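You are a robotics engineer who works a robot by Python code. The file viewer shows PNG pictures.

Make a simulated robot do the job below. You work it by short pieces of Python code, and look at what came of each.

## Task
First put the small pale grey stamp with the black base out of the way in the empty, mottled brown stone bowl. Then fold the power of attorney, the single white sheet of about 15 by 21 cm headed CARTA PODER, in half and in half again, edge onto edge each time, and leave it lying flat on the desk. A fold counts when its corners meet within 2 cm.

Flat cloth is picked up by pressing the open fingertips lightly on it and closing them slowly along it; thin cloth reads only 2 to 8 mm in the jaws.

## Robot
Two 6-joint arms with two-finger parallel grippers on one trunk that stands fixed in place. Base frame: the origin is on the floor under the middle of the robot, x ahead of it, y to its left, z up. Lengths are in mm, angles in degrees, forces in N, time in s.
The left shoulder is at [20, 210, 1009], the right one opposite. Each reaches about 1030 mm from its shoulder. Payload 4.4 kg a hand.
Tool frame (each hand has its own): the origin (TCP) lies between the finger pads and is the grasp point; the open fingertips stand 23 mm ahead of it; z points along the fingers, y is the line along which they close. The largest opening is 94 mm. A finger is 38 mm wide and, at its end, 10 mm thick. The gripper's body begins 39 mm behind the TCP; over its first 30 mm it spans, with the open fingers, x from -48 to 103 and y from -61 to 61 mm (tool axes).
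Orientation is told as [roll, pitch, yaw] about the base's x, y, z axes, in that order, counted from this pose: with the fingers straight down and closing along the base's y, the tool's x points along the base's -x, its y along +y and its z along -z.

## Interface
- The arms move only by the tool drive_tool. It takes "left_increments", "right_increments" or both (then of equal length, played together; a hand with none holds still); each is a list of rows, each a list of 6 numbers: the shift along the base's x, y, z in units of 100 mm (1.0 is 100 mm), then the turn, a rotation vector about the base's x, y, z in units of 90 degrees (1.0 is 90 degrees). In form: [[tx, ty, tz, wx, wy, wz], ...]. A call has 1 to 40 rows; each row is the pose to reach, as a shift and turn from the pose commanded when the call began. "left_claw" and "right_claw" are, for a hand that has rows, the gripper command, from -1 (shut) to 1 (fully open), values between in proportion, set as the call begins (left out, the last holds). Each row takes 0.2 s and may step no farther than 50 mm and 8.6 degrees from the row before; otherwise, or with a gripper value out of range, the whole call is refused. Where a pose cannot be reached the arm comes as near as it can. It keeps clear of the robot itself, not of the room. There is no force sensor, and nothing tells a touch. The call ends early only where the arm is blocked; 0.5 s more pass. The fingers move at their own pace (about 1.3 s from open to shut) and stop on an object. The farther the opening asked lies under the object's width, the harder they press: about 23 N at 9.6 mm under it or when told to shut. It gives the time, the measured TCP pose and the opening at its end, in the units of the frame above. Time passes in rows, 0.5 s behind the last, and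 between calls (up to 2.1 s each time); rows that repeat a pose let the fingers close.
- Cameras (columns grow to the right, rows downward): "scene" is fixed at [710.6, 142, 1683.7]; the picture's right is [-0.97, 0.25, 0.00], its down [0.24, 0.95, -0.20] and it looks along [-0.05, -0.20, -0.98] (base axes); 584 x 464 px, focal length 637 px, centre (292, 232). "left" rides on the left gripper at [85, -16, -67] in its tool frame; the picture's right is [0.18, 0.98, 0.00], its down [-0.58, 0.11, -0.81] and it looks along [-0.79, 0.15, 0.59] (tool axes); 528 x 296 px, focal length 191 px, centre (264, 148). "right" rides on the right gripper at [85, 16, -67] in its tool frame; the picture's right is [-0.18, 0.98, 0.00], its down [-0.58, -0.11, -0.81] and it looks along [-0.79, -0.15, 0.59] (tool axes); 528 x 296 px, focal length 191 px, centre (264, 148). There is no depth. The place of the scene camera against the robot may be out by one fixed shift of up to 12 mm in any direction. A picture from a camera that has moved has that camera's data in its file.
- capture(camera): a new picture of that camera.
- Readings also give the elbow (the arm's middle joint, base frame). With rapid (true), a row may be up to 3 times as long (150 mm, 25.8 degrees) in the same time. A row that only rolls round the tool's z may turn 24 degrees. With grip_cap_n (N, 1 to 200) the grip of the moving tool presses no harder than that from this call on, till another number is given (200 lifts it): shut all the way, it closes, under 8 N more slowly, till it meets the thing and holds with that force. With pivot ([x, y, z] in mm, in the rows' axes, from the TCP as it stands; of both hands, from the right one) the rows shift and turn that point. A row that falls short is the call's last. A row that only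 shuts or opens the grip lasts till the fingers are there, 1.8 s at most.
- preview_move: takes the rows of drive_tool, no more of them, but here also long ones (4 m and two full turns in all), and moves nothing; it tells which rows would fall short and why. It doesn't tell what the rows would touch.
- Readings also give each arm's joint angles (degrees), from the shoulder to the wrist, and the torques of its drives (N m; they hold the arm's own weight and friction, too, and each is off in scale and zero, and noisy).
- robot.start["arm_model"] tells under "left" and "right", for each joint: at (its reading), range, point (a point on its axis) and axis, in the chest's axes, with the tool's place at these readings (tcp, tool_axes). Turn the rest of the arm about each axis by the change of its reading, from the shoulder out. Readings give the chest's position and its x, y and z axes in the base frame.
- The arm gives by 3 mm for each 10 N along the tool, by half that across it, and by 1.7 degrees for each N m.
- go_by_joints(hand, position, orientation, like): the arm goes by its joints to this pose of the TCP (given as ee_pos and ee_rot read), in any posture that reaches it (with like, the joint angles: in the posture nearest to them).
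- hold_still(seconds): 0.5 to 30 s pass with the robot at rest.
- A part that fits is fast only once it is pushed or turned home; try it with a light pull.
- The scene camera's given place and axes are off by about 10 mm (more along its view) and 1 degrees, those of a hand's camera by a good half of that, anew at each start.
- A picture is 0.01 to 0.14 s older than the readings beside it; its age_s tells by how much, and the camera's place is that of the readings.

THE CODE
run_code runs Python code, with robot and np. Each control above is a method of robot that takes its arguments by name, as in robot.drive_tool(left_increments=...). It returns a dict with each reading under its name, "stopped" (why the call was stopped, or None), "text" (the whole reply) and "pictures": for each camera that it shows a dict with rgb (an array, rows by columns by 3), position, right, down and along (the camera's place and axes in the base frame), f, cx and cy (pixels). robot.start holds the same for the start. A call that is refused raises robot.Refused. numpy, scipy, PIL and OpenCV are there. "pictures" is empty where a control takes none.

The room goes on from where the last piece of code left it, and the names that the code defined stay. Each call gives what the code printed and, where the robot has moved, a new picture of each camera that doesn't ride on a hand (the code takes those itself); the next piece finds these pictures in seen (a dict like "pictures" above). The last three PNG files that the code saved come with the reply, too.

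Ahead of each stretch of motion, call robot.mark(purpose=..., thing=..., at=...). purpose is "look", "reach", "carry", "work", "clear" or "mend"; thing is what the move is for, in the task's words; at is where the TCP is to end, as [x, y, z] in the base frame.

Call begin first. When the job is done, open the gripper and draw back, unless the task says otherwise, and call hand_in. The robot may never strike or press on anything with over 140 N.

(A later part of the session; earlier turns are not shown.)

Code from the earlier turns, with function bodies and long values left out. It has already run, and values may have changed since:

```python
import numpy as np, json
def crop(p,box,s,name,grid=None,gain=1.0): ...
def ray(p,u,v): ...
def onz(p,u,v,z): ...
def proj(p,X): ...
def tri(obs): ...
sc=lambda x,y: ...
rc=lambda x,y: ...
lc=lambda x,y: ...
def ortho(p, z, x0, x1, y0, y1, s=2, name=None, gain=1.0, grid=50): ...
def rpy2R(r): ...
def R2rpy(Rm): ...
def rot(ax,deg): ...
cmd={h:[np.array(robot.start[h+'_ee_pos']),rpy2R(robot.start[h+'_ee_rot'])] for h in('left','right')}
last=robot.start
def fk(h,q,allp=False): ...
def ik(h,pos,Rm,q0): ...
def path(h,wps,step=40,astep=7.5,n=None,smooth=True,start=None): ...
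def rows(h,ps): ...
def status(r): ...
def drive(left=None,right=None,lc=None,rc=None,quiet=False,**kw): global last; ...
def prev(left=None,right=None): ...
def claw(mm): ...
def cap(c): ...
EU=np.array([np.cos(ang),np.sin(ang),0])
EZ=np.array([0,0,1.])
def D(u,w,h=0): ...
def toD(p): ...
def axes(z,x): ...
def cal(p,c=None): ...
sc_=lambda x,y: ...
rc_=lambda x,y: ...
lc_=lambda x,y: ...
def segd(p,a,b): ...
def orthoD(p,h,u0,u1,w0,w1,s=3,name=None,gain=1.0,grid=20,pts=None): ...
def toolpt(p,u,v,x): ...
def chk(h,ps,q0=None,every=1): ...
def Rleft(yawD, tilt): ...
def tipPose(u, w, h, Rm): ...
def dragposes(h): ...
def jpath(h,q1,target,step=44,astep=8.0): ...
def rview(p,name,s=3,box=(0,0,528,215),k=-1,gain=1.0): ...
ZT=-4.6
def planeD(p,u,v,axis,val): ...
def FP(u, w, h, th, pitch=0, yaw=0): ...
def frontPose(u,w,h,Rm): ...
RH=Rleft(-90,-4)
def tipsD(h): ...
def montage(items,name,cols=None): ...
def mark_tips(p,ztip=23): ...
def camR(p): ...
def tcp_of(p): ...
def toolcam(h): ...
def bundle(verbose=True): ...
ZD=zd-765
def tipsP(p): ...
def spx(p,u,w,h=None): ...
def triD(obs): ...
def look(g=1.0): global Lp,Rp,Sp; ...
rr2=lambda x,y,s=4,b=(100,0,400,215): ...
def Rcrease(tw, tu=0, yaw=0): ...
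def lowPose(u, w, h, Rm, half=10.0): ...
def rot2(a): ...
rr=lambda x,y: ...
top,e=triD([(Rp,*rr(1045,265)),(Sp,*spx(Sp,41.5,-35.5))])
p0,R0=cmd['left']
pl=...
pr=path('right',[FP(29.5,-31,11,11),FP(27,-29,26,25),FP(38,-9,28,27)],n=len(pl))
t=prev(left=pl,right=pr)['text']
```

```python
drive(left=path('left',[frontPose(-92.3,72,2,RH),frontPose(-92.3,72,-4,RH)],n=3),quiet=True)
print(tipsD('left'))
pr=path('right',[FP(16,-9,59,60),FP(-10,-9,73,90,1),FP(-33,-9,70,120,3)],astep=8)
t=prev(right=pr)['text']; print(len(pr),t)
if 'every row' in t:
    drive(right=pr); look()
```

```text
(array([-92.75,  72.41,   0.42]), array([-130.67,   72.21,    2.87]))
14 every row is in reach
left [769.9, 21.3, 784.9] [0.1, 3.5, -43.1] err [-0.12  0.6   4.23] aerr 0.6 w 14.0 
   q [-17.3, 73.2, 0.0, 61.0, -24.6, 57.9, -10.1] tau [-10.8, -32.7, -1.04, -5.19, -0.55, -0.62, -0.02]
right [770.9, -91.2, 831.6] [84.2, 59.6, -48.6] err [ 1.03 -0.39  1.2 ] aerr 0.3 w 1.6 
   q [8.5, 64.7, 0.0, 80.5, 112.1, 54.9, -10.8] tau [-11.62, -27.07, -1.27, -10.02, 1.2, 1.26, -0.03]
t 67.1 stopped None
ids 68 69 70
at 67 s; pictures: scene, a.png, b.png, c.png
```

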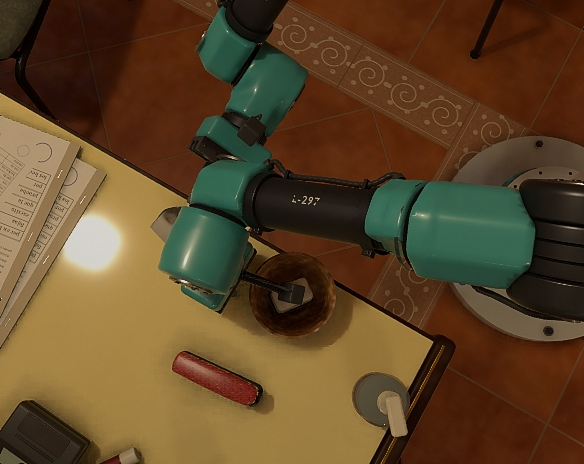

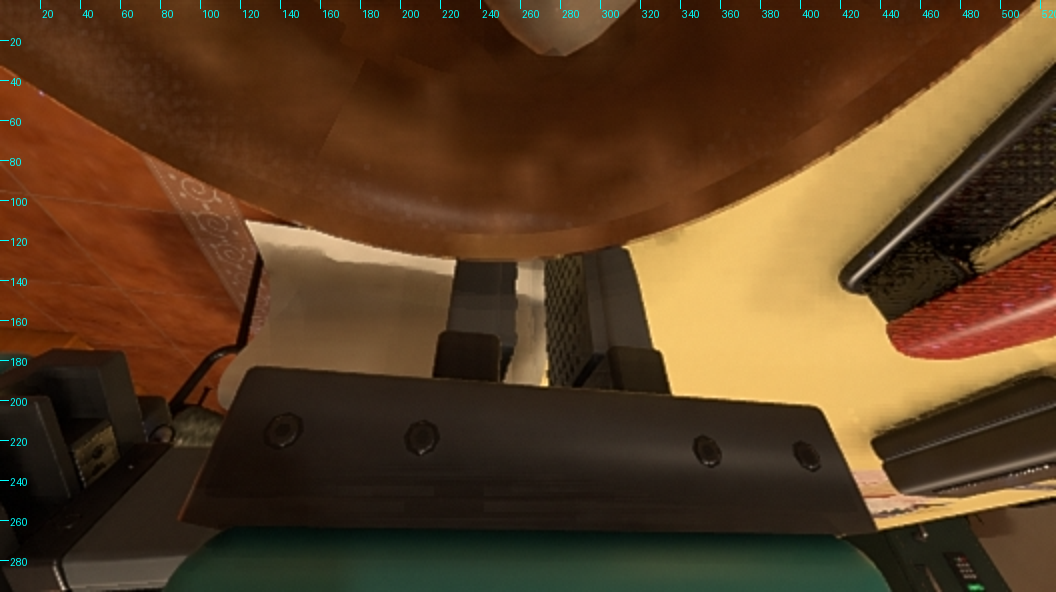

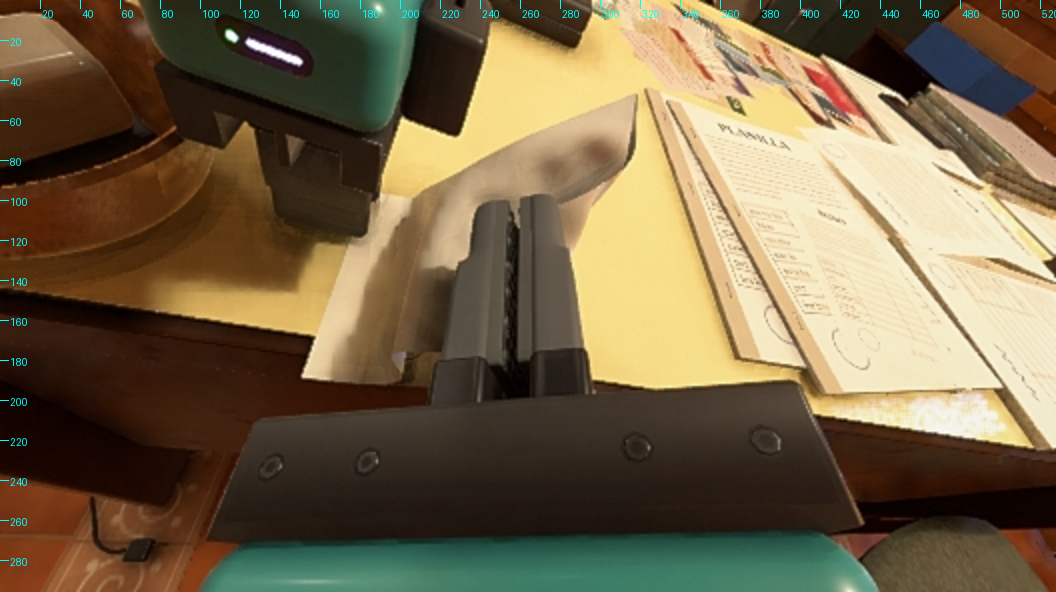

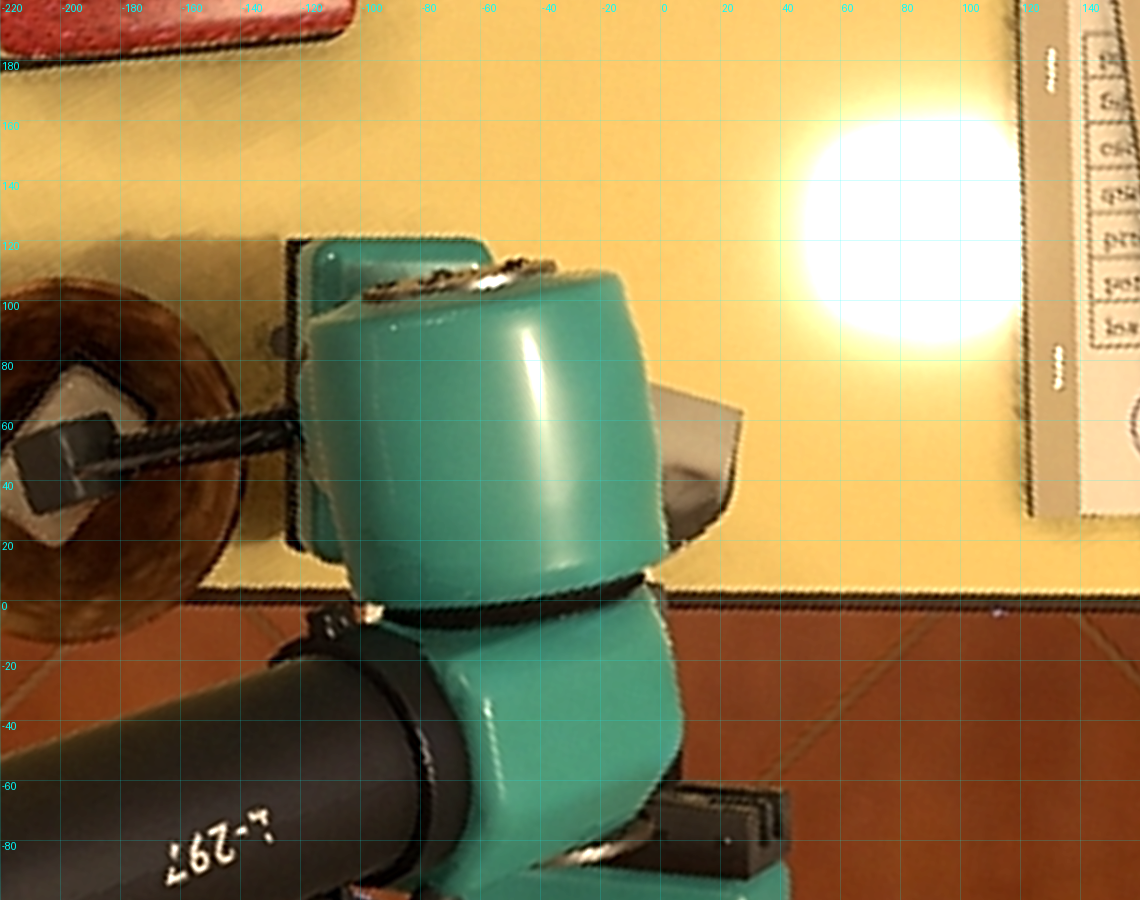

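```python
R20,L20,S20=Rp,Lp,Sp
crop(R20,(140,30,340,210),6,'a.png',10,1.2); crop(L20,(90,90,290,230),6,'b.png',10,1.4)
print('far corner',triD([(R20,318.5,47),(S20,*spx(S20,27.3,63))]))
print('far edge',[ (planeD(R20,*a,1,w)-[0,0,ZD]).round(0).tolist() for a,w in[((206,99),89),((215,93),88),((245,77),83)]])
print('near corner',planeD(R20,151,188.5,2,ZD+2),planeD(R20,201,191.5,2,ZD+1),planeD(R20,197,176,1,-15)-[0,0,ZD])
```

```text
far corner (array([-1.7 , 69.33, 98.67]), array([0.3, 0.3]))
far edge [[-76.0, 89.0, 0.0], [-68.0, 88.0, 13.0], [-44.0, 83.0, 46.0]]
near corner [-97.07 -17.39  -3.37] [-61.77 -14.26  -4.37] [-66.4  -15.    31.35]
at 67 s; pictures: a.png, b.png
```

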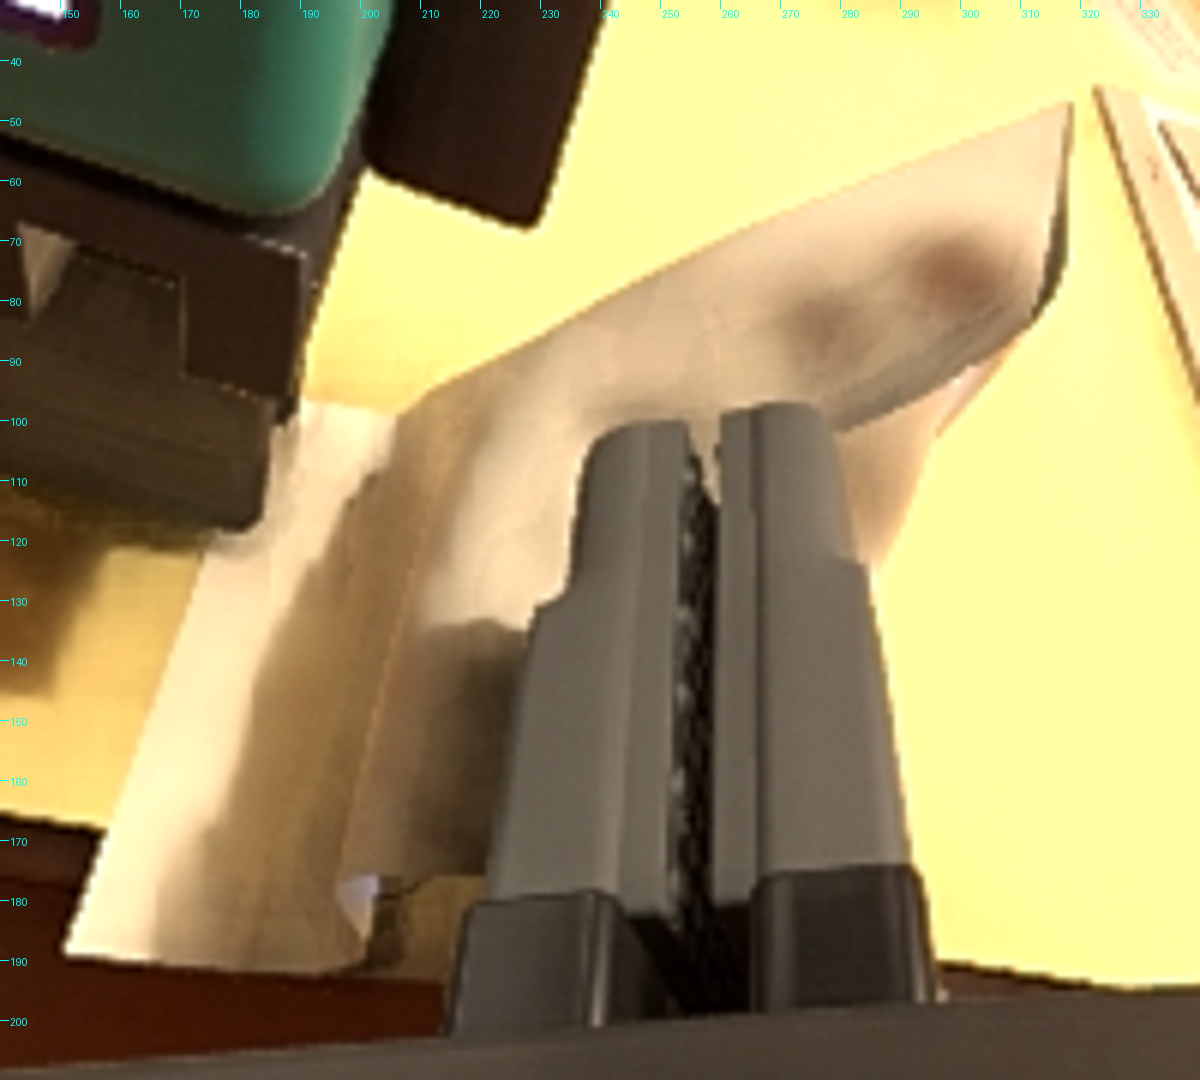

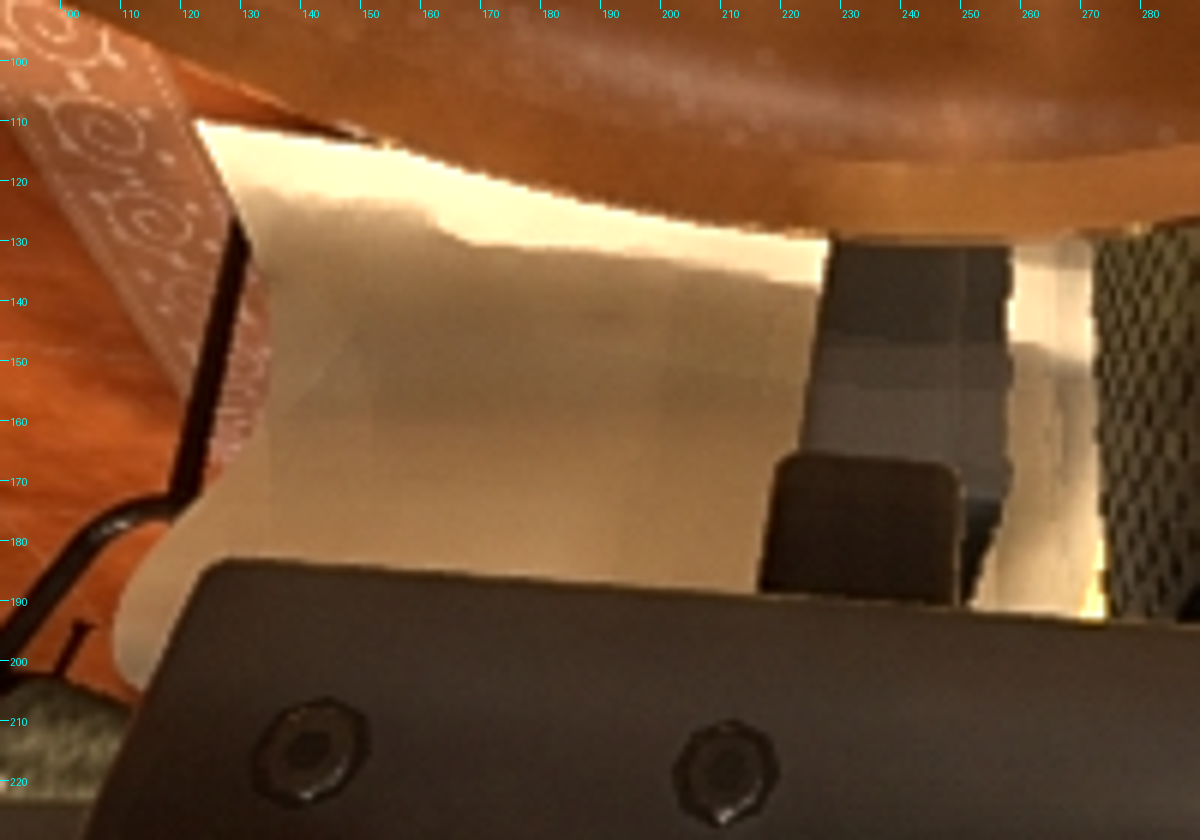

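```python
robot.mark(purpose='mend',thing='the power of attorney: second fold began off the middle, roll it back',at=list(map(float,FP(40,-9,25,22)[0])))
pr=path('right',[FP(-10,-9,73,90,1),FP(16,-9,59,60),FP(40,-9,25,22)],astep=8.3)
drive(right=pr); look(); rview(Rp,'b.png',5,(160,0,380,200),k=1,gain=1.0); crop(Lp,(90,90,290,230),6,'a.png',10,1.1)
```

```text
left [769.9, 21.2, 784.9] [0.1, 3.5, -43.1] err [-0.12  0.5   4.23] aerr 0.6 w 14.0 
   q [-17.3, 73.2, 0.0, 61.1, -24.7, 57.8, -10.0] tau [-11.31, -32.85, -1.2, -4.67, -0.48, -0.43, 0.01]
right [823.1, -141.8, 784.1] [-90.2, 22.0, 136.5] err [ 0.28 -0.74 -1.3 ] aerr 0.2 w 1.6 
   q [12.6, 73.0, 0.0, 63.7, 104.5, 57.4, 97.2] tau [-12.43, -29.61, -1.55, -11.72, 1.59, 1.36, -0.08]
t 70.4 stopped None
ids 71 72 73
at 70 s; pictures: scene, c.png, b.png, a.png
```

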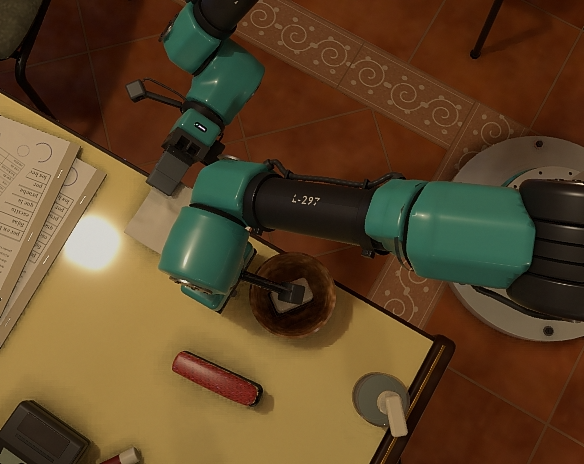

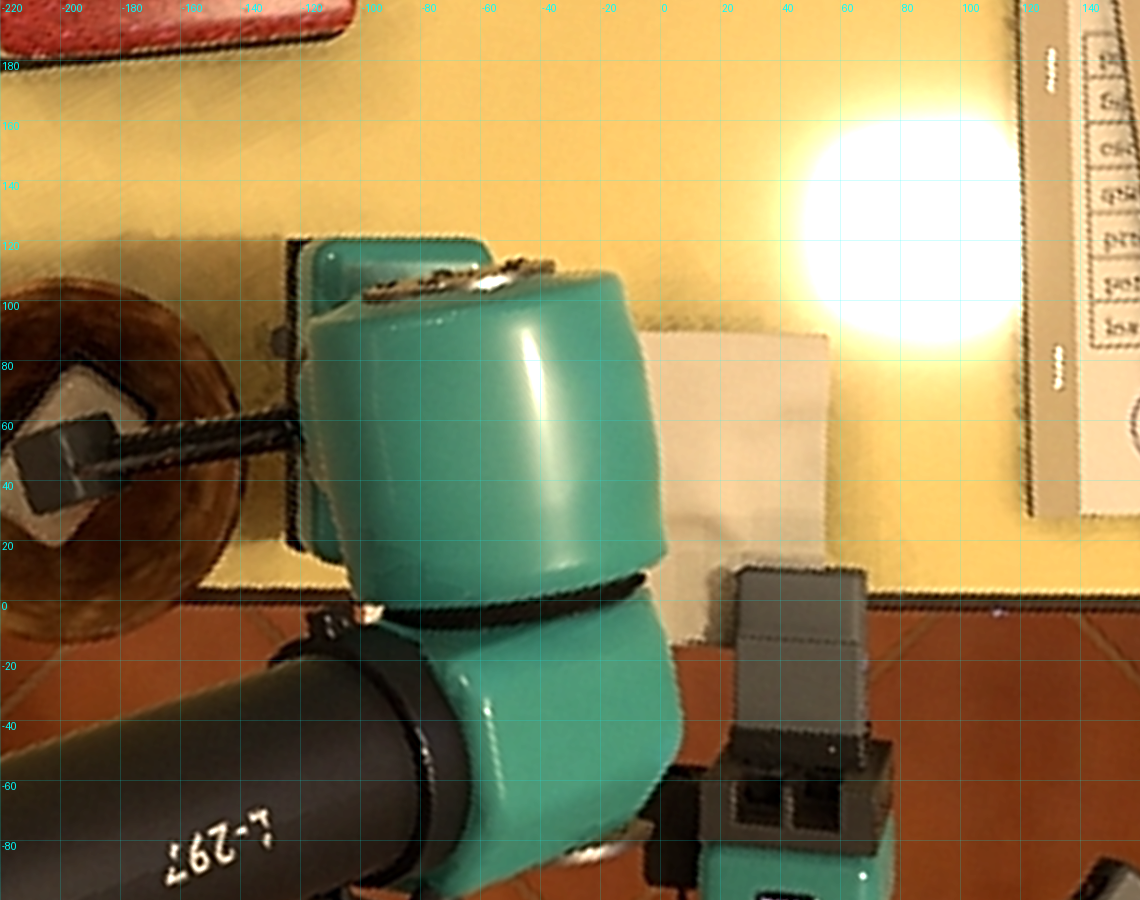

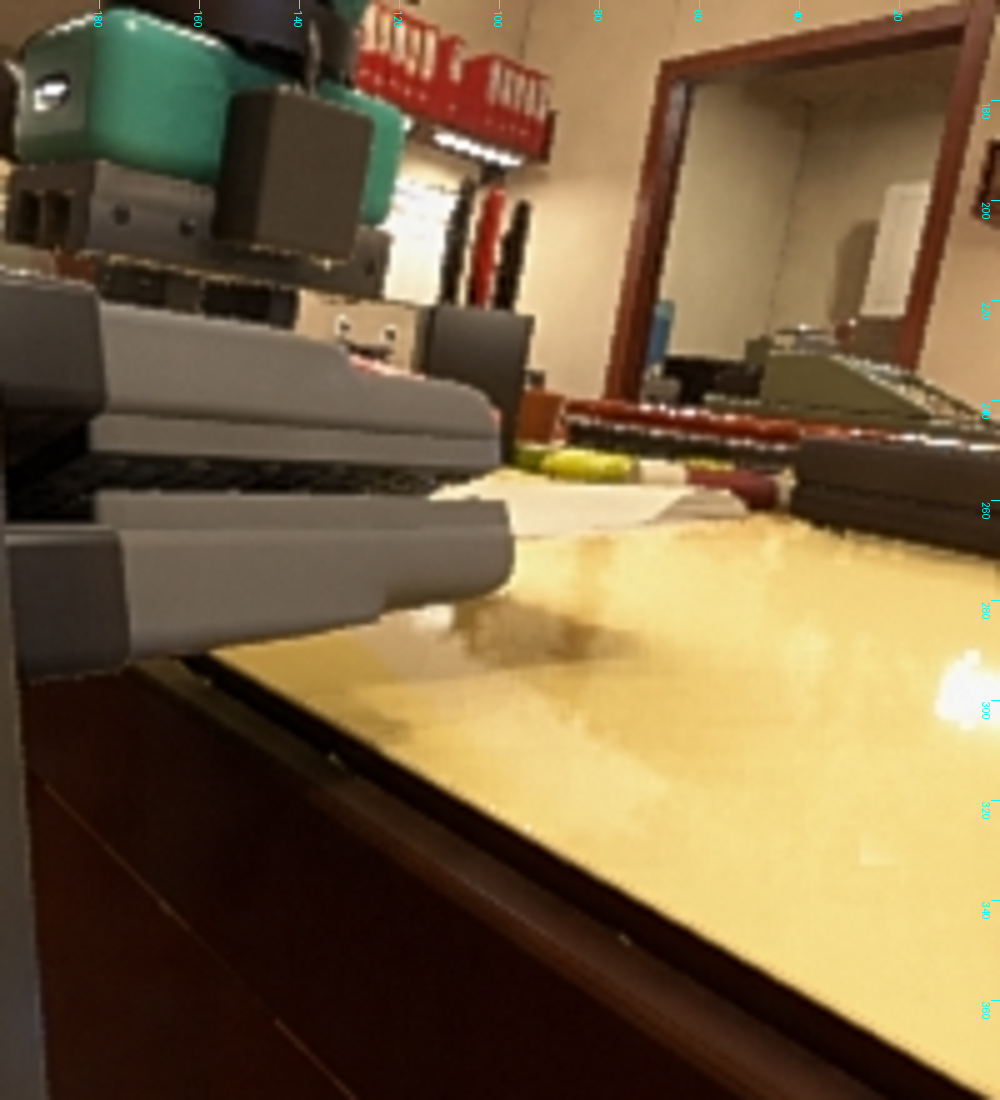

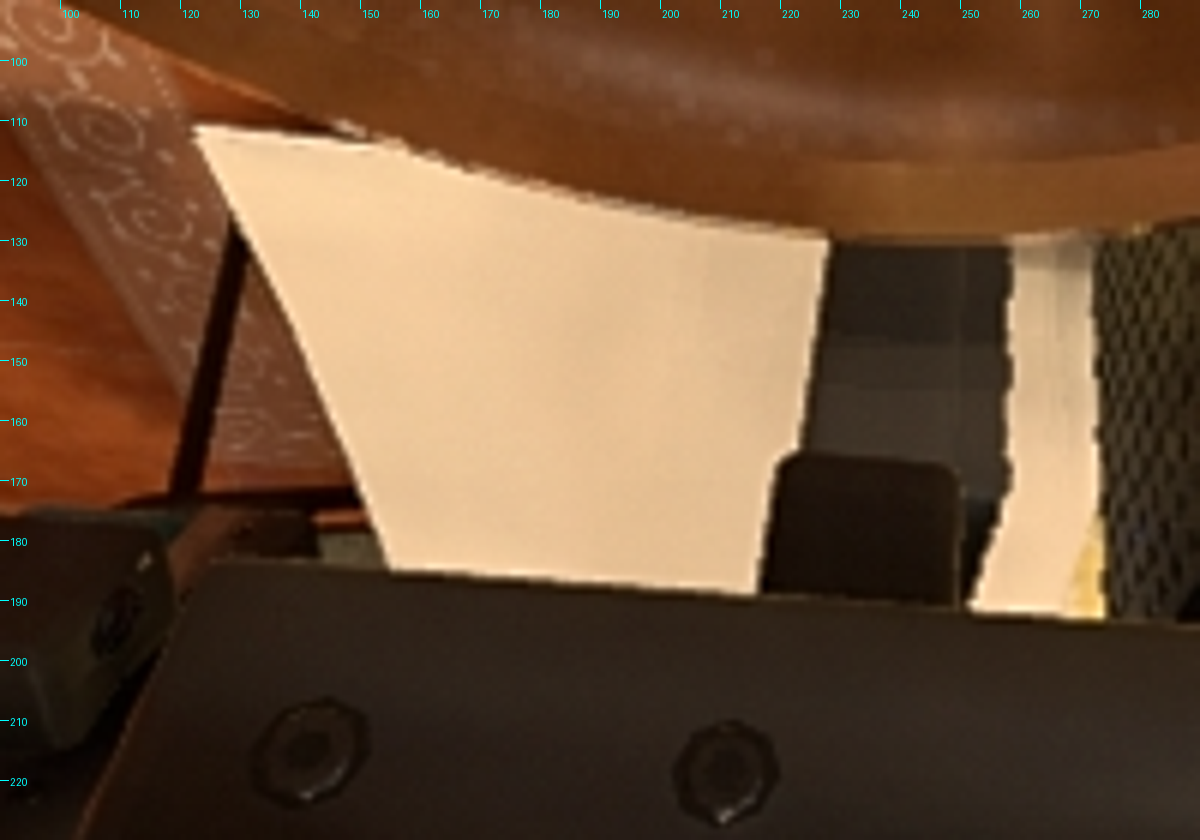

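```python
robot.mark(purpose='mend',thing='the power of attorney: let go, to grip it at the creased edge',at=list(map(float,FP(12,-115,22,0)[0])))
drive(right=[tuple(cmd['right'])],rc=claw(12),quiet=True)
drive(right=path('right',[FP(40,-42,23,19),FP(30,-85,22,8),FP(12,-115,22,0)],step=30),quiet=True)
RD0=Rcrease(0,0,90)
robot.mark(purpose='mend',thing='the power of attorney: turn it half round',at=list(map(float,lowPose(-26,28,0,RD0)[0])))
p0,R0=cmd['left']
pl=path('left',[(p0+np.array([0,0,24.]),rot(EZ,8)@R0),lowPose(-60,50,34,Rcrease(0,-1,55)),lowPose(-27,28,26,RD0)],astep=8.3)
t=prev(left=pl+[lowPose(-26,28,-4,RD0)])['text']; print(len(pl),t)
if 'every row' in t:
    drive(left=pl,lc=claw(44)); look(); rview(Rp,'b.png',6,(220,0,340,200),k=1,gain=1.0)
```

```text
13 every row is in reach
left [799.2, -67.9, 808.6] [0.1, 0.3, 46.8] err [-0.49  0.2  -0.8 ] aerr 0.4 w 44.1 
   q [-22.6, 82.0, 0.0, 39.8, -19.8, 67.5, 78.5] tau [-13.38, -42.75, -1.27, -8.26, -0.93, -0.36, -0.11]
right [728.8, -201.0, 781.4] [-89.9, 0.2, 136.5] err [-0.74 -2.32 -1.  ] aerr 0.2 w 11.9 
   q [19.5, 65.5, 0.0, 82.2, 104.3, 64.1, 108.0] tau [-11.24, -27.02, -1.8, -8.92, 1.17, 1.36, -0.05]
t 75.5 stopped None
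ids 74 75 76
at 76 s; pictures: scene, a.png, c.png, b.png
```

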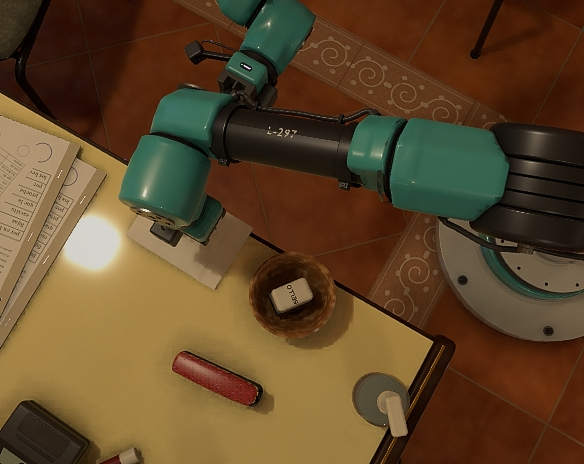

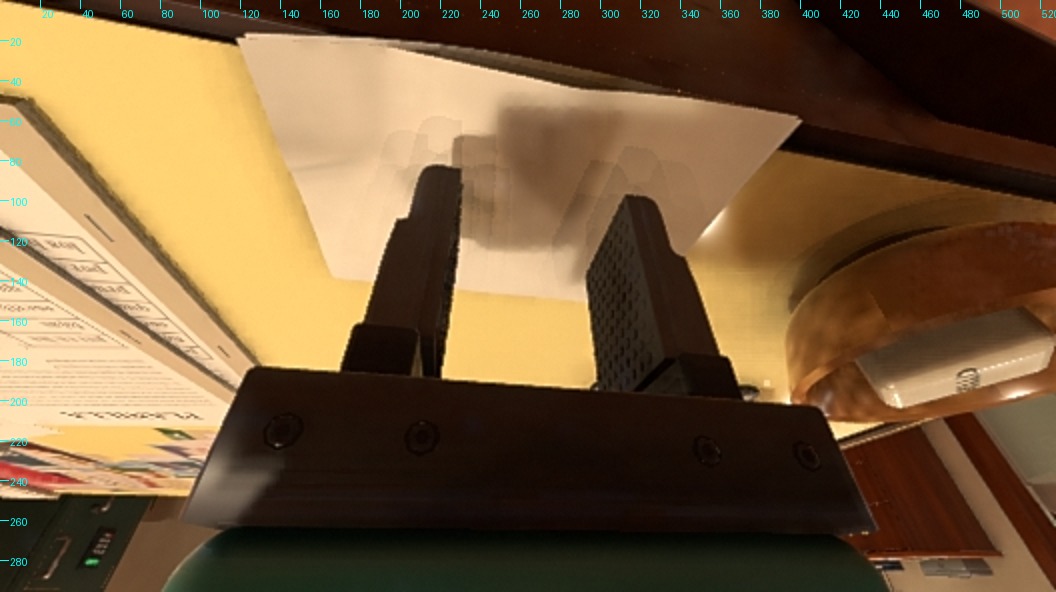

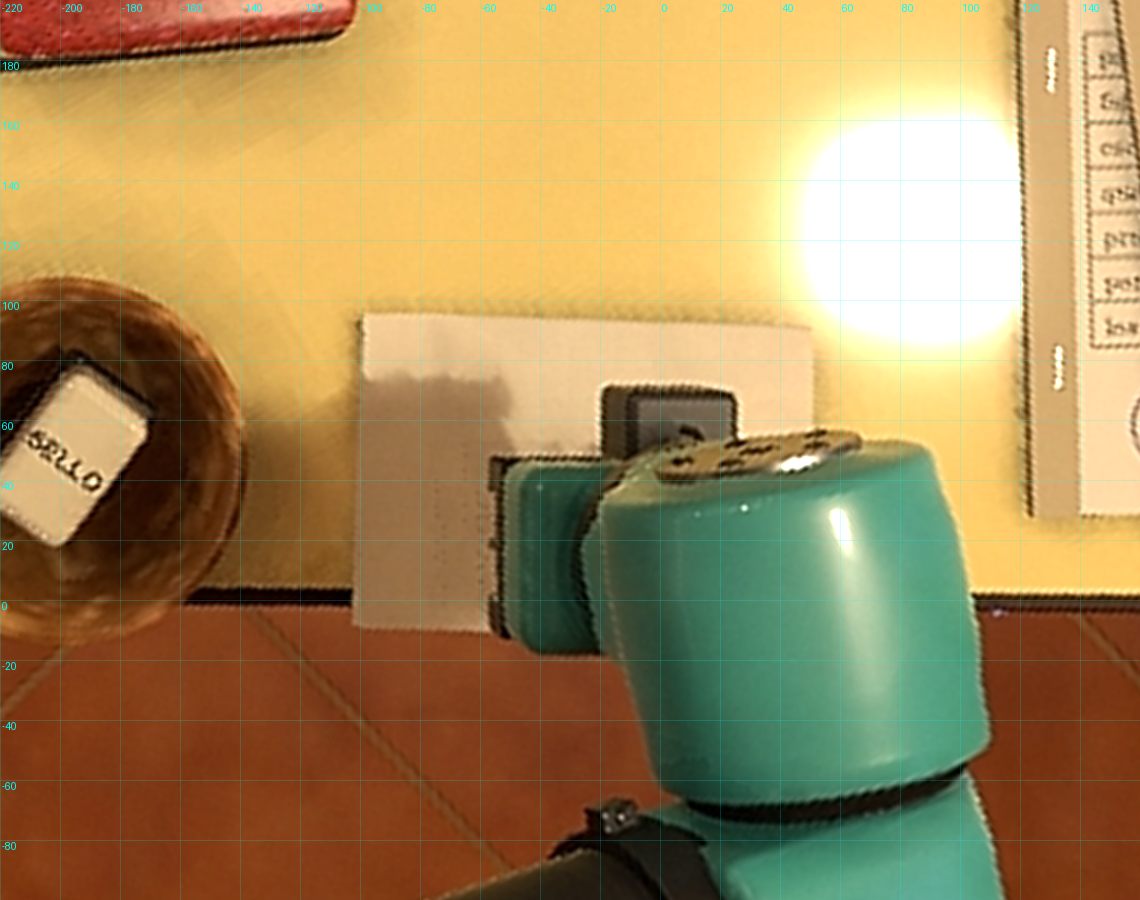

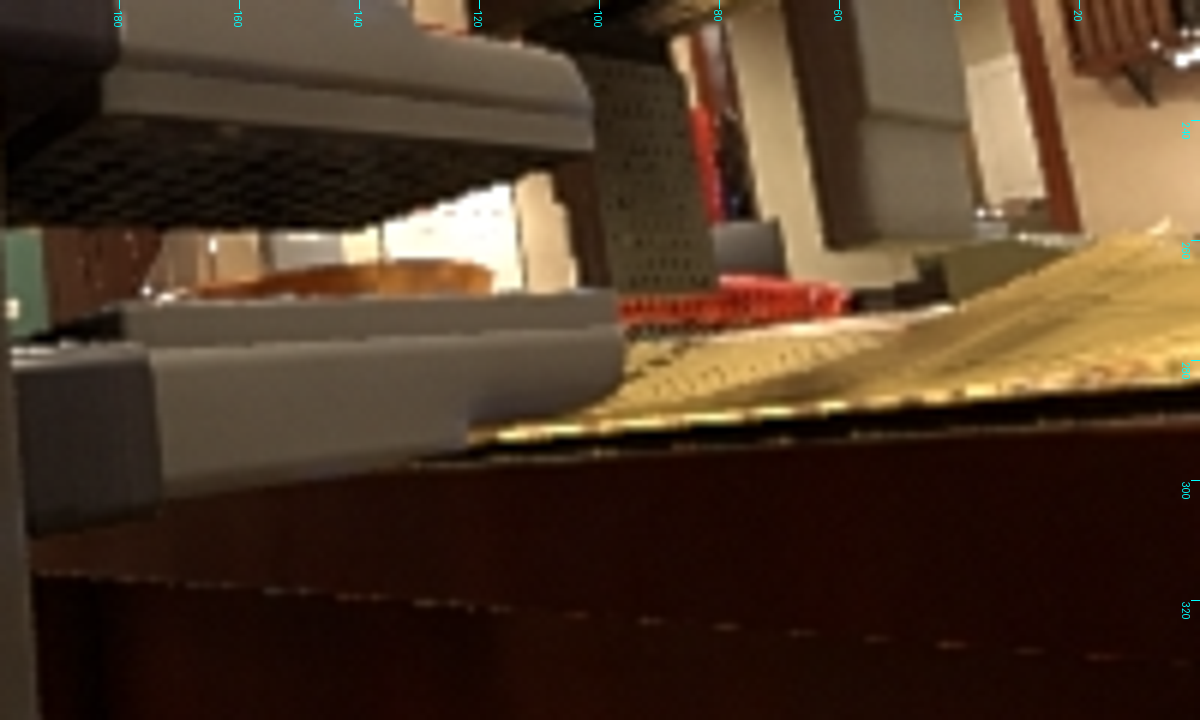

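```python
print('top +u corner',triD([(Rp,*rr(1166,219)),(Lp,121.5,17.3)]),'bottom',planeD(Lp,118,19,2,ZD),'ridge',triD([(Rp,*rr(640,342)),(Lp,290,44)]))
print('-u corners',planeD(Lp,400,59,2,ZD),triD([(Lp,400,59),(Sp,*spx(Sp,-102.5,-8))]))
C2=np.array([-26.,41]); P2=np.array([-26.,28])
dp3=[]
for th,cu,cw in[(0,-26,41),(-45,-26,40),(-90,-26,36),(-135,-25,28),(-178.3,-25,16.5)]:
    c=np.array([cu,cw])+rot2(th)@(P2-C2); dp3.append(lowPose(c[0],c[1],-3.5,Rcrease(0,0,90+th)))
pl0=path('left',[lowPose(-26,28,6,RD0),dp3[0]],step=12)
pl=path('left',dp3[1:],astep=8.2,start=dp3[0])
chk('left',pl,every=4)
t=prev(left=pl0+pl)['text']; print(len(pl0),len(pl),t)
if 'every row' in t:
    drive(left=pl0,quiet=True); print(tipsD('left'))
    drive(left=pl); look(); rview(Rp,'b.png',6,(220,0,340,200),k=1,gain=1.0)
```

```text
top +u corner (array([47.05, -8.39, 18.74]), array([2.7, 2.7])) bottom [56.78  0.3  -5.37] ridge (array([-32.07, -10.23,  15.3 ]), array([0.8, 0.8]))
-u corners [-106.09   -7.91   -5.37] (array([-103.31,   -8.33,    2.81]), array([0.8, 0.8]))
0 [-27.  28.  15.] [-22.  84.   0.  40. -20.  65.  76.] e 0.0
4 [-34.  30.  15.] [-22.  83.   0.  43. -21.  64.  46.] e 0.0
8 [-38.  34.  15.] [-21.  82.   0.  44. -21.  63.  14.] e 0.0
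12 [-39.  36.  15.] [-21.  82.   0.  44. -21.  63. -18.] e 0.0
16 [-35.  37.  15.] [-21.  83.   0.  42. -21.  64. -51.] e 0.0
20 [-30.  34.  15.] [-22.  84.   0.  40. -21.  65. -83.] e 0.0
23 [-25.  29.  15.] [ -22.   85.    0.   38.  -20.   66. -100.] e 0.0
5 24 every row is in reach
(array([-25.14,  46.  ,  -0.23]), array([-25.08,   8.  ,  -0.17]))
left [800.5, -68.5, 784.5] [0.0, 0.1, -131.6] err [-1.39 -0.37  4.6 ] aerr 0.2 w 43.8 
   q [-22.1, 84.2, 0.0, 38.8, -20.4, 66.1, -99.6] tau [-12.16, -33.14, -0.92, -5.2, -0.23, -0.1, -0.12]
right [728.7, -200.9, 781.5] [-89.9, 0.2, 136.5] err [-0.84 -2.22 -0.9 ] aerr 0.2 w 11.9 
   q [19.5, 65.5, 0.0, 82.2, 104.3, 64.1, 108.0] tau [-12.0, -27.35, -2.26, -9.74, 1.04, 1.34, 0.01]
t 82.2 stopped None
ids 77 78 79
at 82 s; pictures: scene, a.png, c.png, b.png
```

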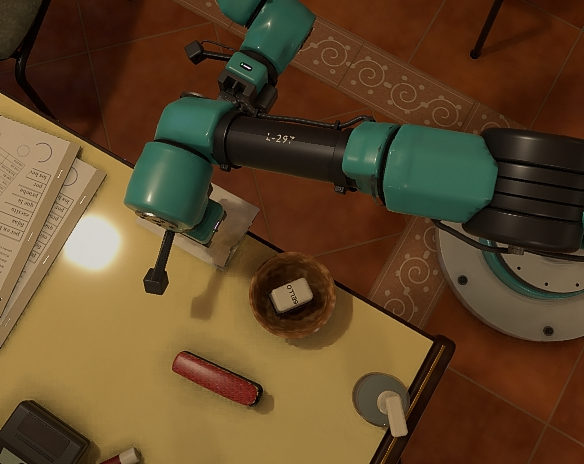

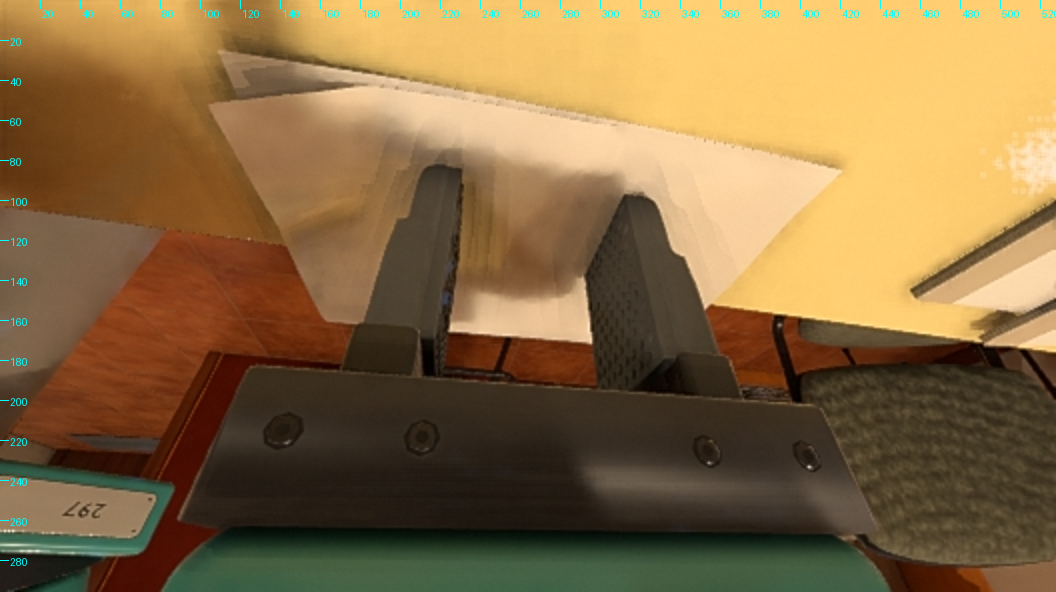

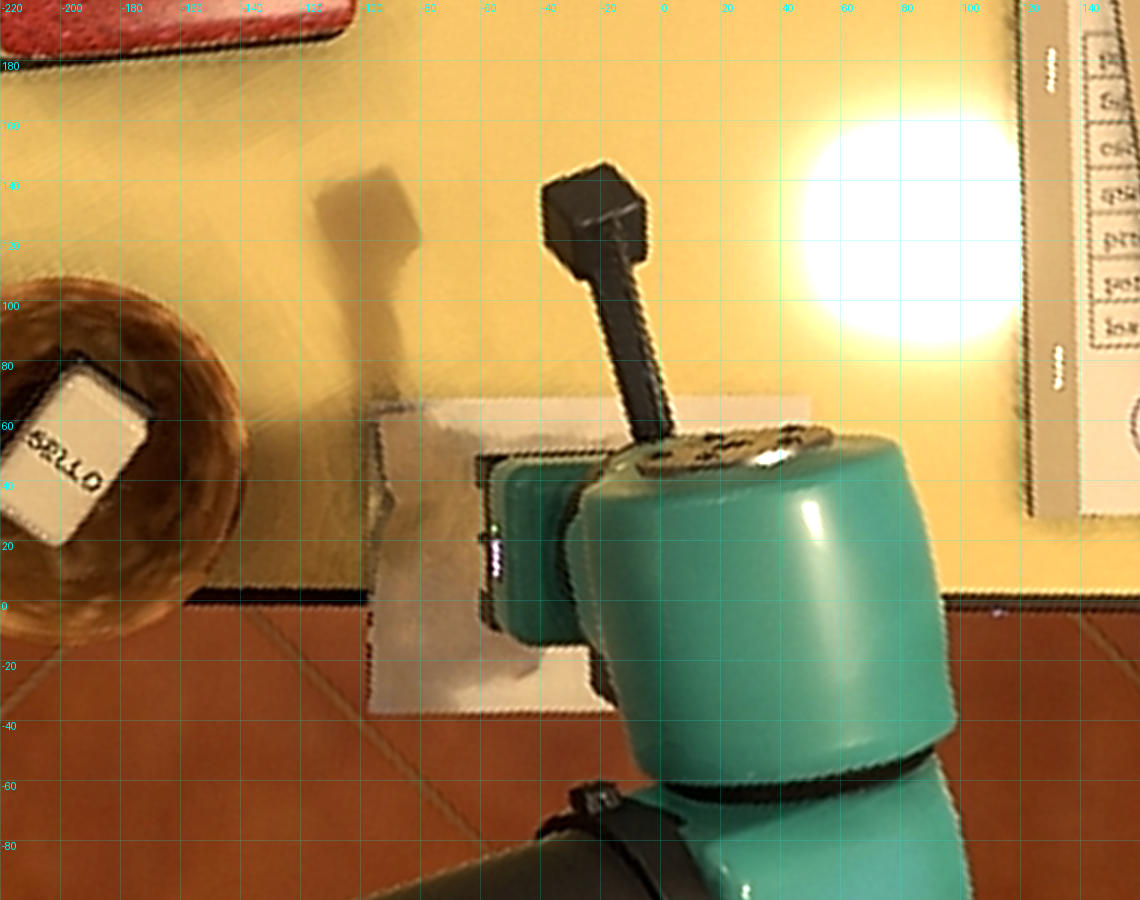

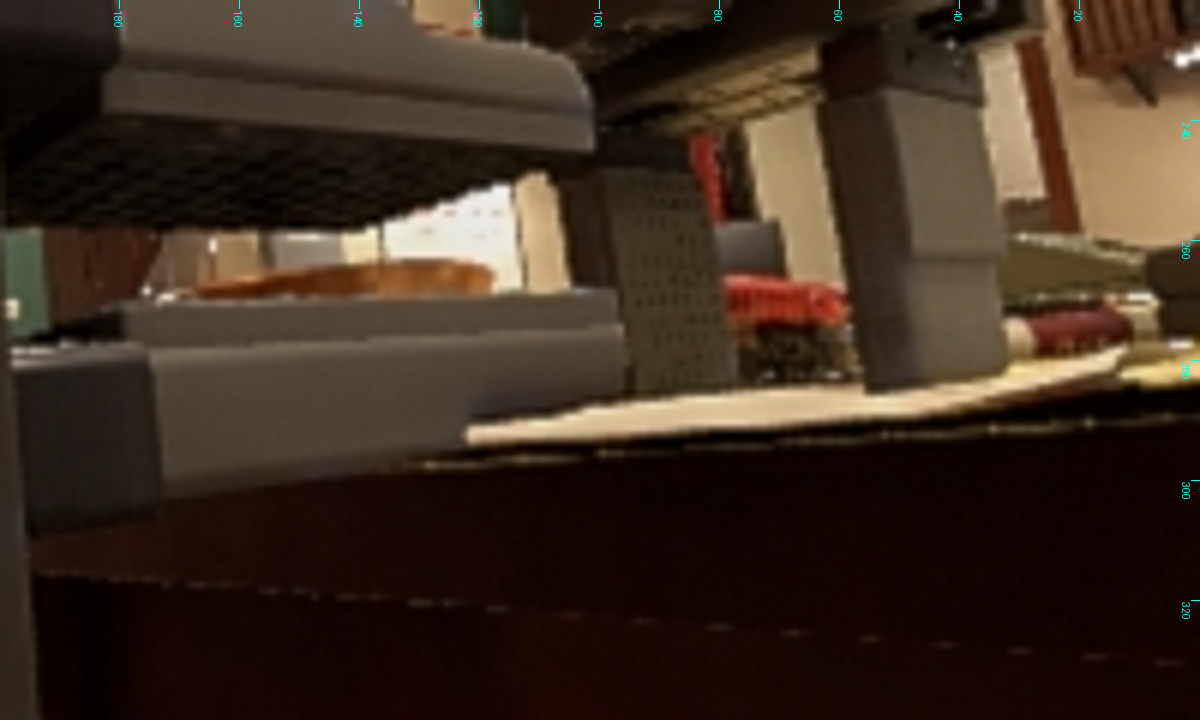

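```python
print('top',triD([(Lp,104.5,52),(Sp,*spx(Sp,-95,64))]),'bottom',planeD(Lp,109,25,2,ZD+1),'+u far',planeD(Lp,421,85,2,ZD+1),'-u near',planeD(Lp,162.5,160.5,2,ZD+1))
print('+u near',planeD(Rp,*rr(1122,350),1,-37.5)-[0,0,ZD], 'crease mid',planeD(Rp,*rr(800,428),1,-37.5)-[0,0,ZD])
robot.mark(purpose='reach',thing='the power of attorney: its creased edge, beside the fold line',at=list(map(float,FP(10.5,-31,0.5,0)[0])))
pr=path('right',[FP(11,-74,4,0),FP(10.5,-31,0.8,0)],step=22)
t=prev(right=pr)['text']; print(len(pr),t)
if 'every row' in t:
    drive(right=pr,rc=claw(30)); look(); rview(Rp,'b.png',5,(160,0,380,200),k=1,gain=1.3); print(toD(last['right_ee_pos'])-[0,0,ZT])
```

```text
top (array([-96.16,  62.92,  18.13]), array([2.7, 2.7])) bottom [-100.12   61.78   -4.37] +u far [51.85 65.82 -4.37] -u near [-99.44 -45.72  -4.37]
+u near [ 51.17 -37.5    5.03] crease mid [ 12.87 -37.5   -0.56]
6 every row is in reach
left [800.6, -68.6, 784.5] [-0.1, 0.2, -131.6] err [-1.29 -0.47  4.6 ] aerr 0.3 w 43.8 
   q [-22.1, 84.2, 0.0, 38.7, -20.4, 66.2, -99.6] tau [-11.94, -34.15, -0.79, -5.44, -0.14, -0.32, -0.05]
right [786.8, -136.9, 761.0] [-89.9, 0.2, 136.5] err [ 0.52 -0.19 -0.2 ] aerr 0.2 w 29.9 
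   q [13.8, 72.7, 0.0, 70.5, 107.1, 59.8, 112.0] tau [-11.95, -28.26, -1.34, -10.28, 1.39, 1.2, -0.08]
t 83.7 stopped None
ids 80 81 82
[ 11.01 -30.77   0.6 ]
at 84 s; pictures: scene, a.png, c.png, b.png
```

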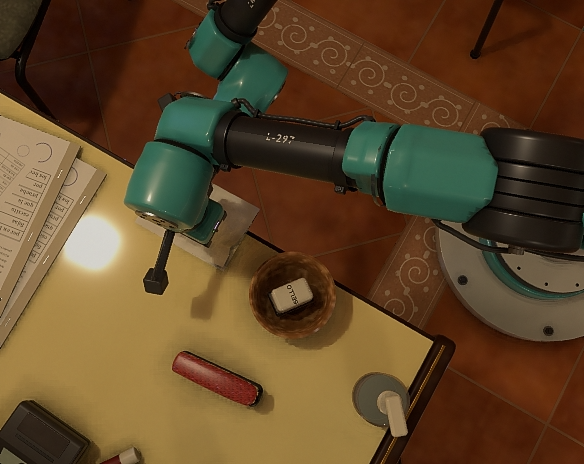

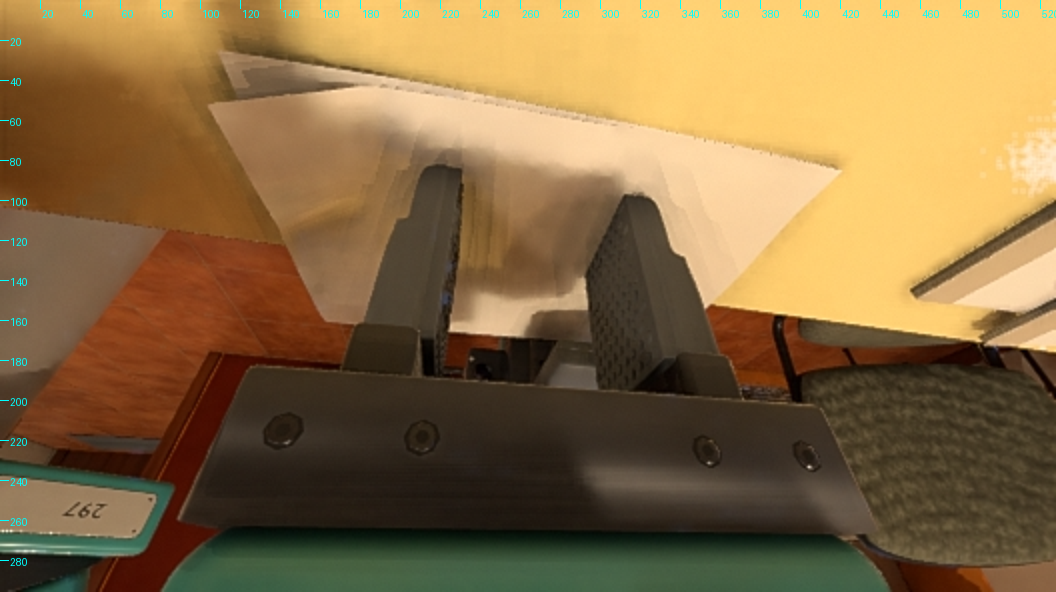

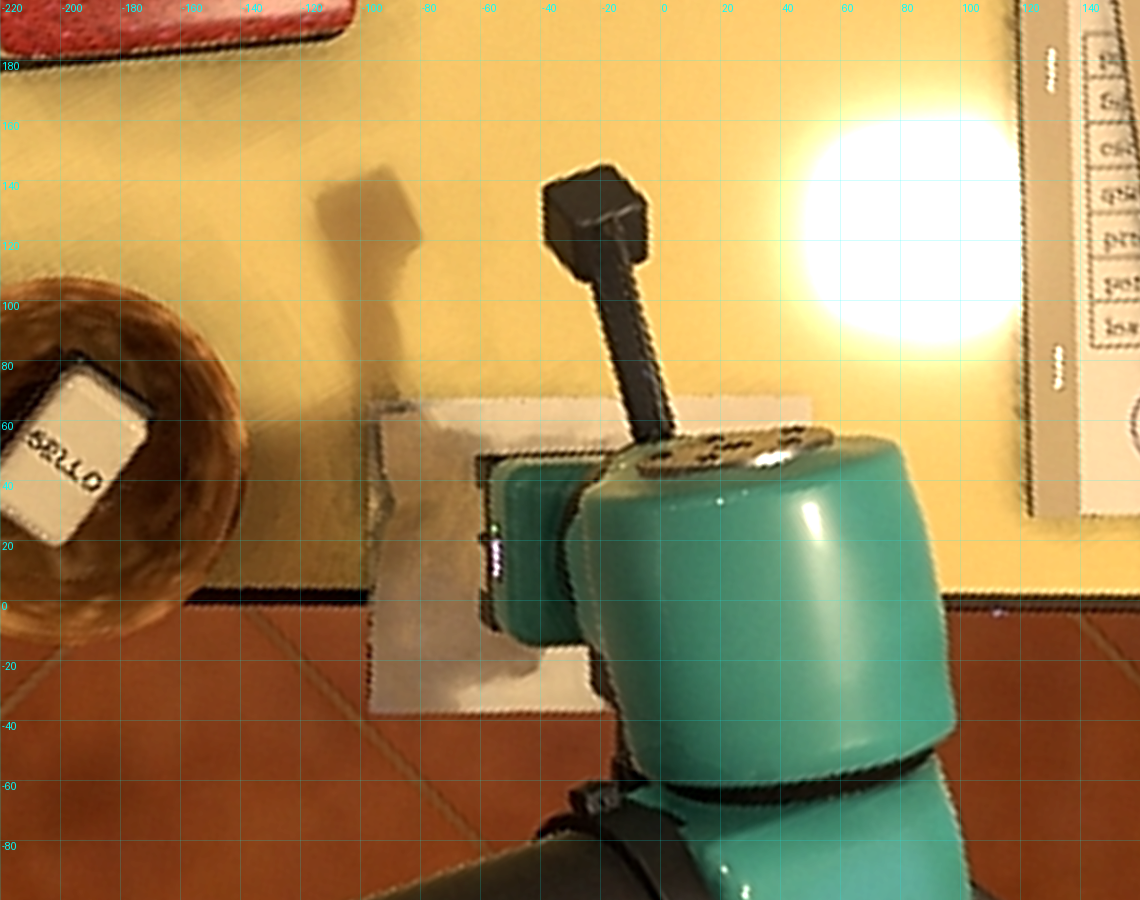

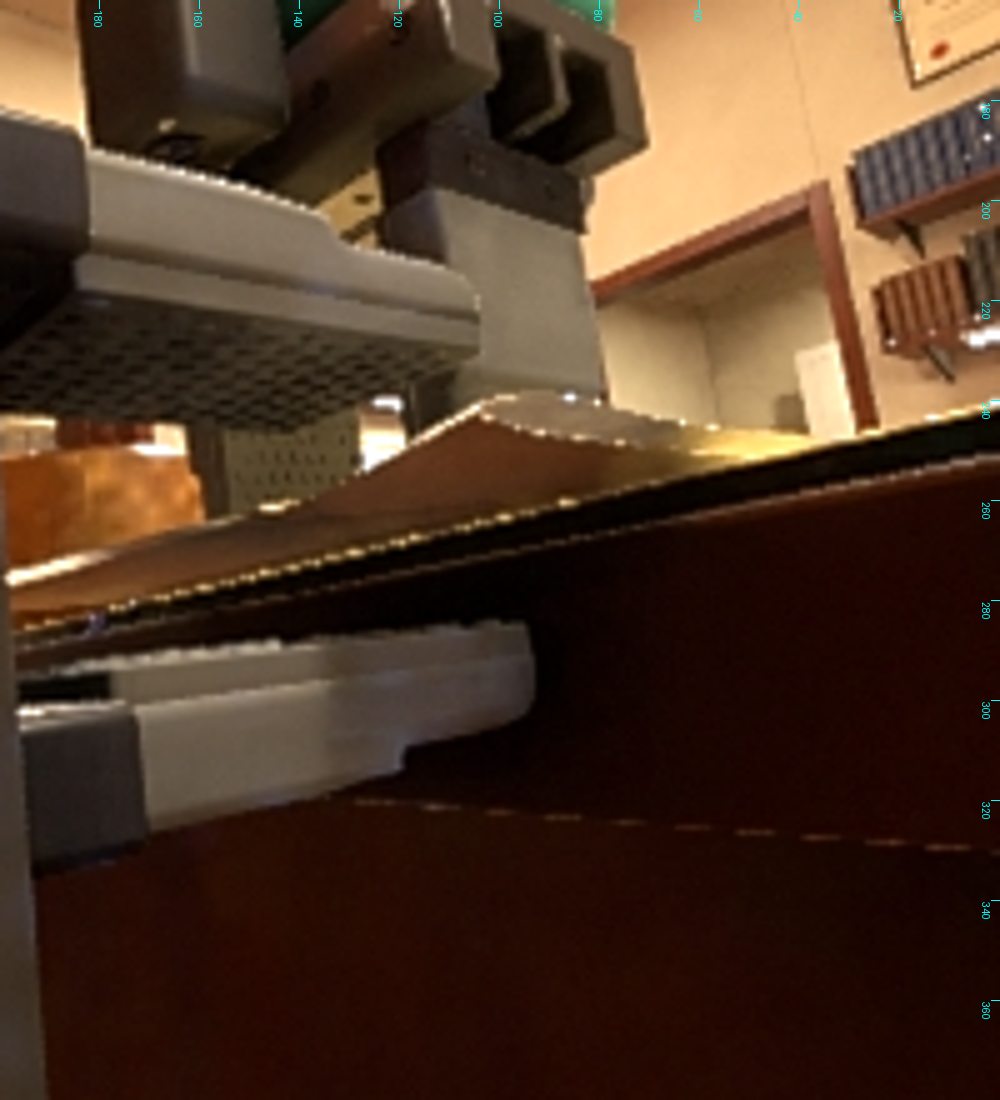

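```python
drive(right=[tuple(cmd['right'])],rc=-1,quiet=True); print('grip',last['right_grip_width'])
robot.mark(purpose='work',thing='the power of attorney: second fold',at=list(map(float,FP(-60,14,16,180)[0])))
p0,R0=cmd['left']
pl=path('left',[(p0+np.array([0,0,30.])-6*EU,rot(EZ,8)@R0),lowPose(-75,58,42,Rcrease(0,-2,-42)),frontPose(-92,78,27,RH)],astep=8.3)
pr=[tuple(cmd['right'])]*2+path('right',[FP(10,-30,21,10),FP(9.5,-12,23,11),FP(9.5,14,22,11)],n=len(pl)-2)
t=prev(left=pl,right=pr)['text']; print(len(pl),len(pr),t)
if 'every row' in t and 0.5<last['right_grip_width']<6:
    drive(left=pl,right=pr,lc=claw(14)); look(); print(tipsD('left'))
    rview(Rp,'b.png',5,(160,0,380,200),k=1,gain=1.0)
```

```text
grip 1.7
13 13 every row is in reach
left [775.3, 26.1, 812.5] [0.1, 3.9, -43.6] err [0.93 1.25 0.83] aerr 0.2 w 13.9 
   q [-17.6, 71.6, 0.0, 60.0, -24.1, 60.6, -11.2] tau [-14.18, -39.44, -1.13, -8.14, -0.83, -0.09, -0.15]
right [816.6, -102.9, 784.4] [-90.2, 11.1, 136.5] err [0.07 0.48 2.  ] aerr 0.2 w 1.7 
   q [10.2, 73.5, 0.0, 66.0, 108.3, 56.8, 104.5] tau [-12.47, -29.18, -1.84, -11.44, 1.42, 1.19, -0.12]
t 87.7 stopped None
ids 83 84 85
(array([-92.15,  79.55,  27.86]), array([-130.06,   79.62,   30.45]))
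at 88 s; pictures: scene, a.png, c.png, b.png
```

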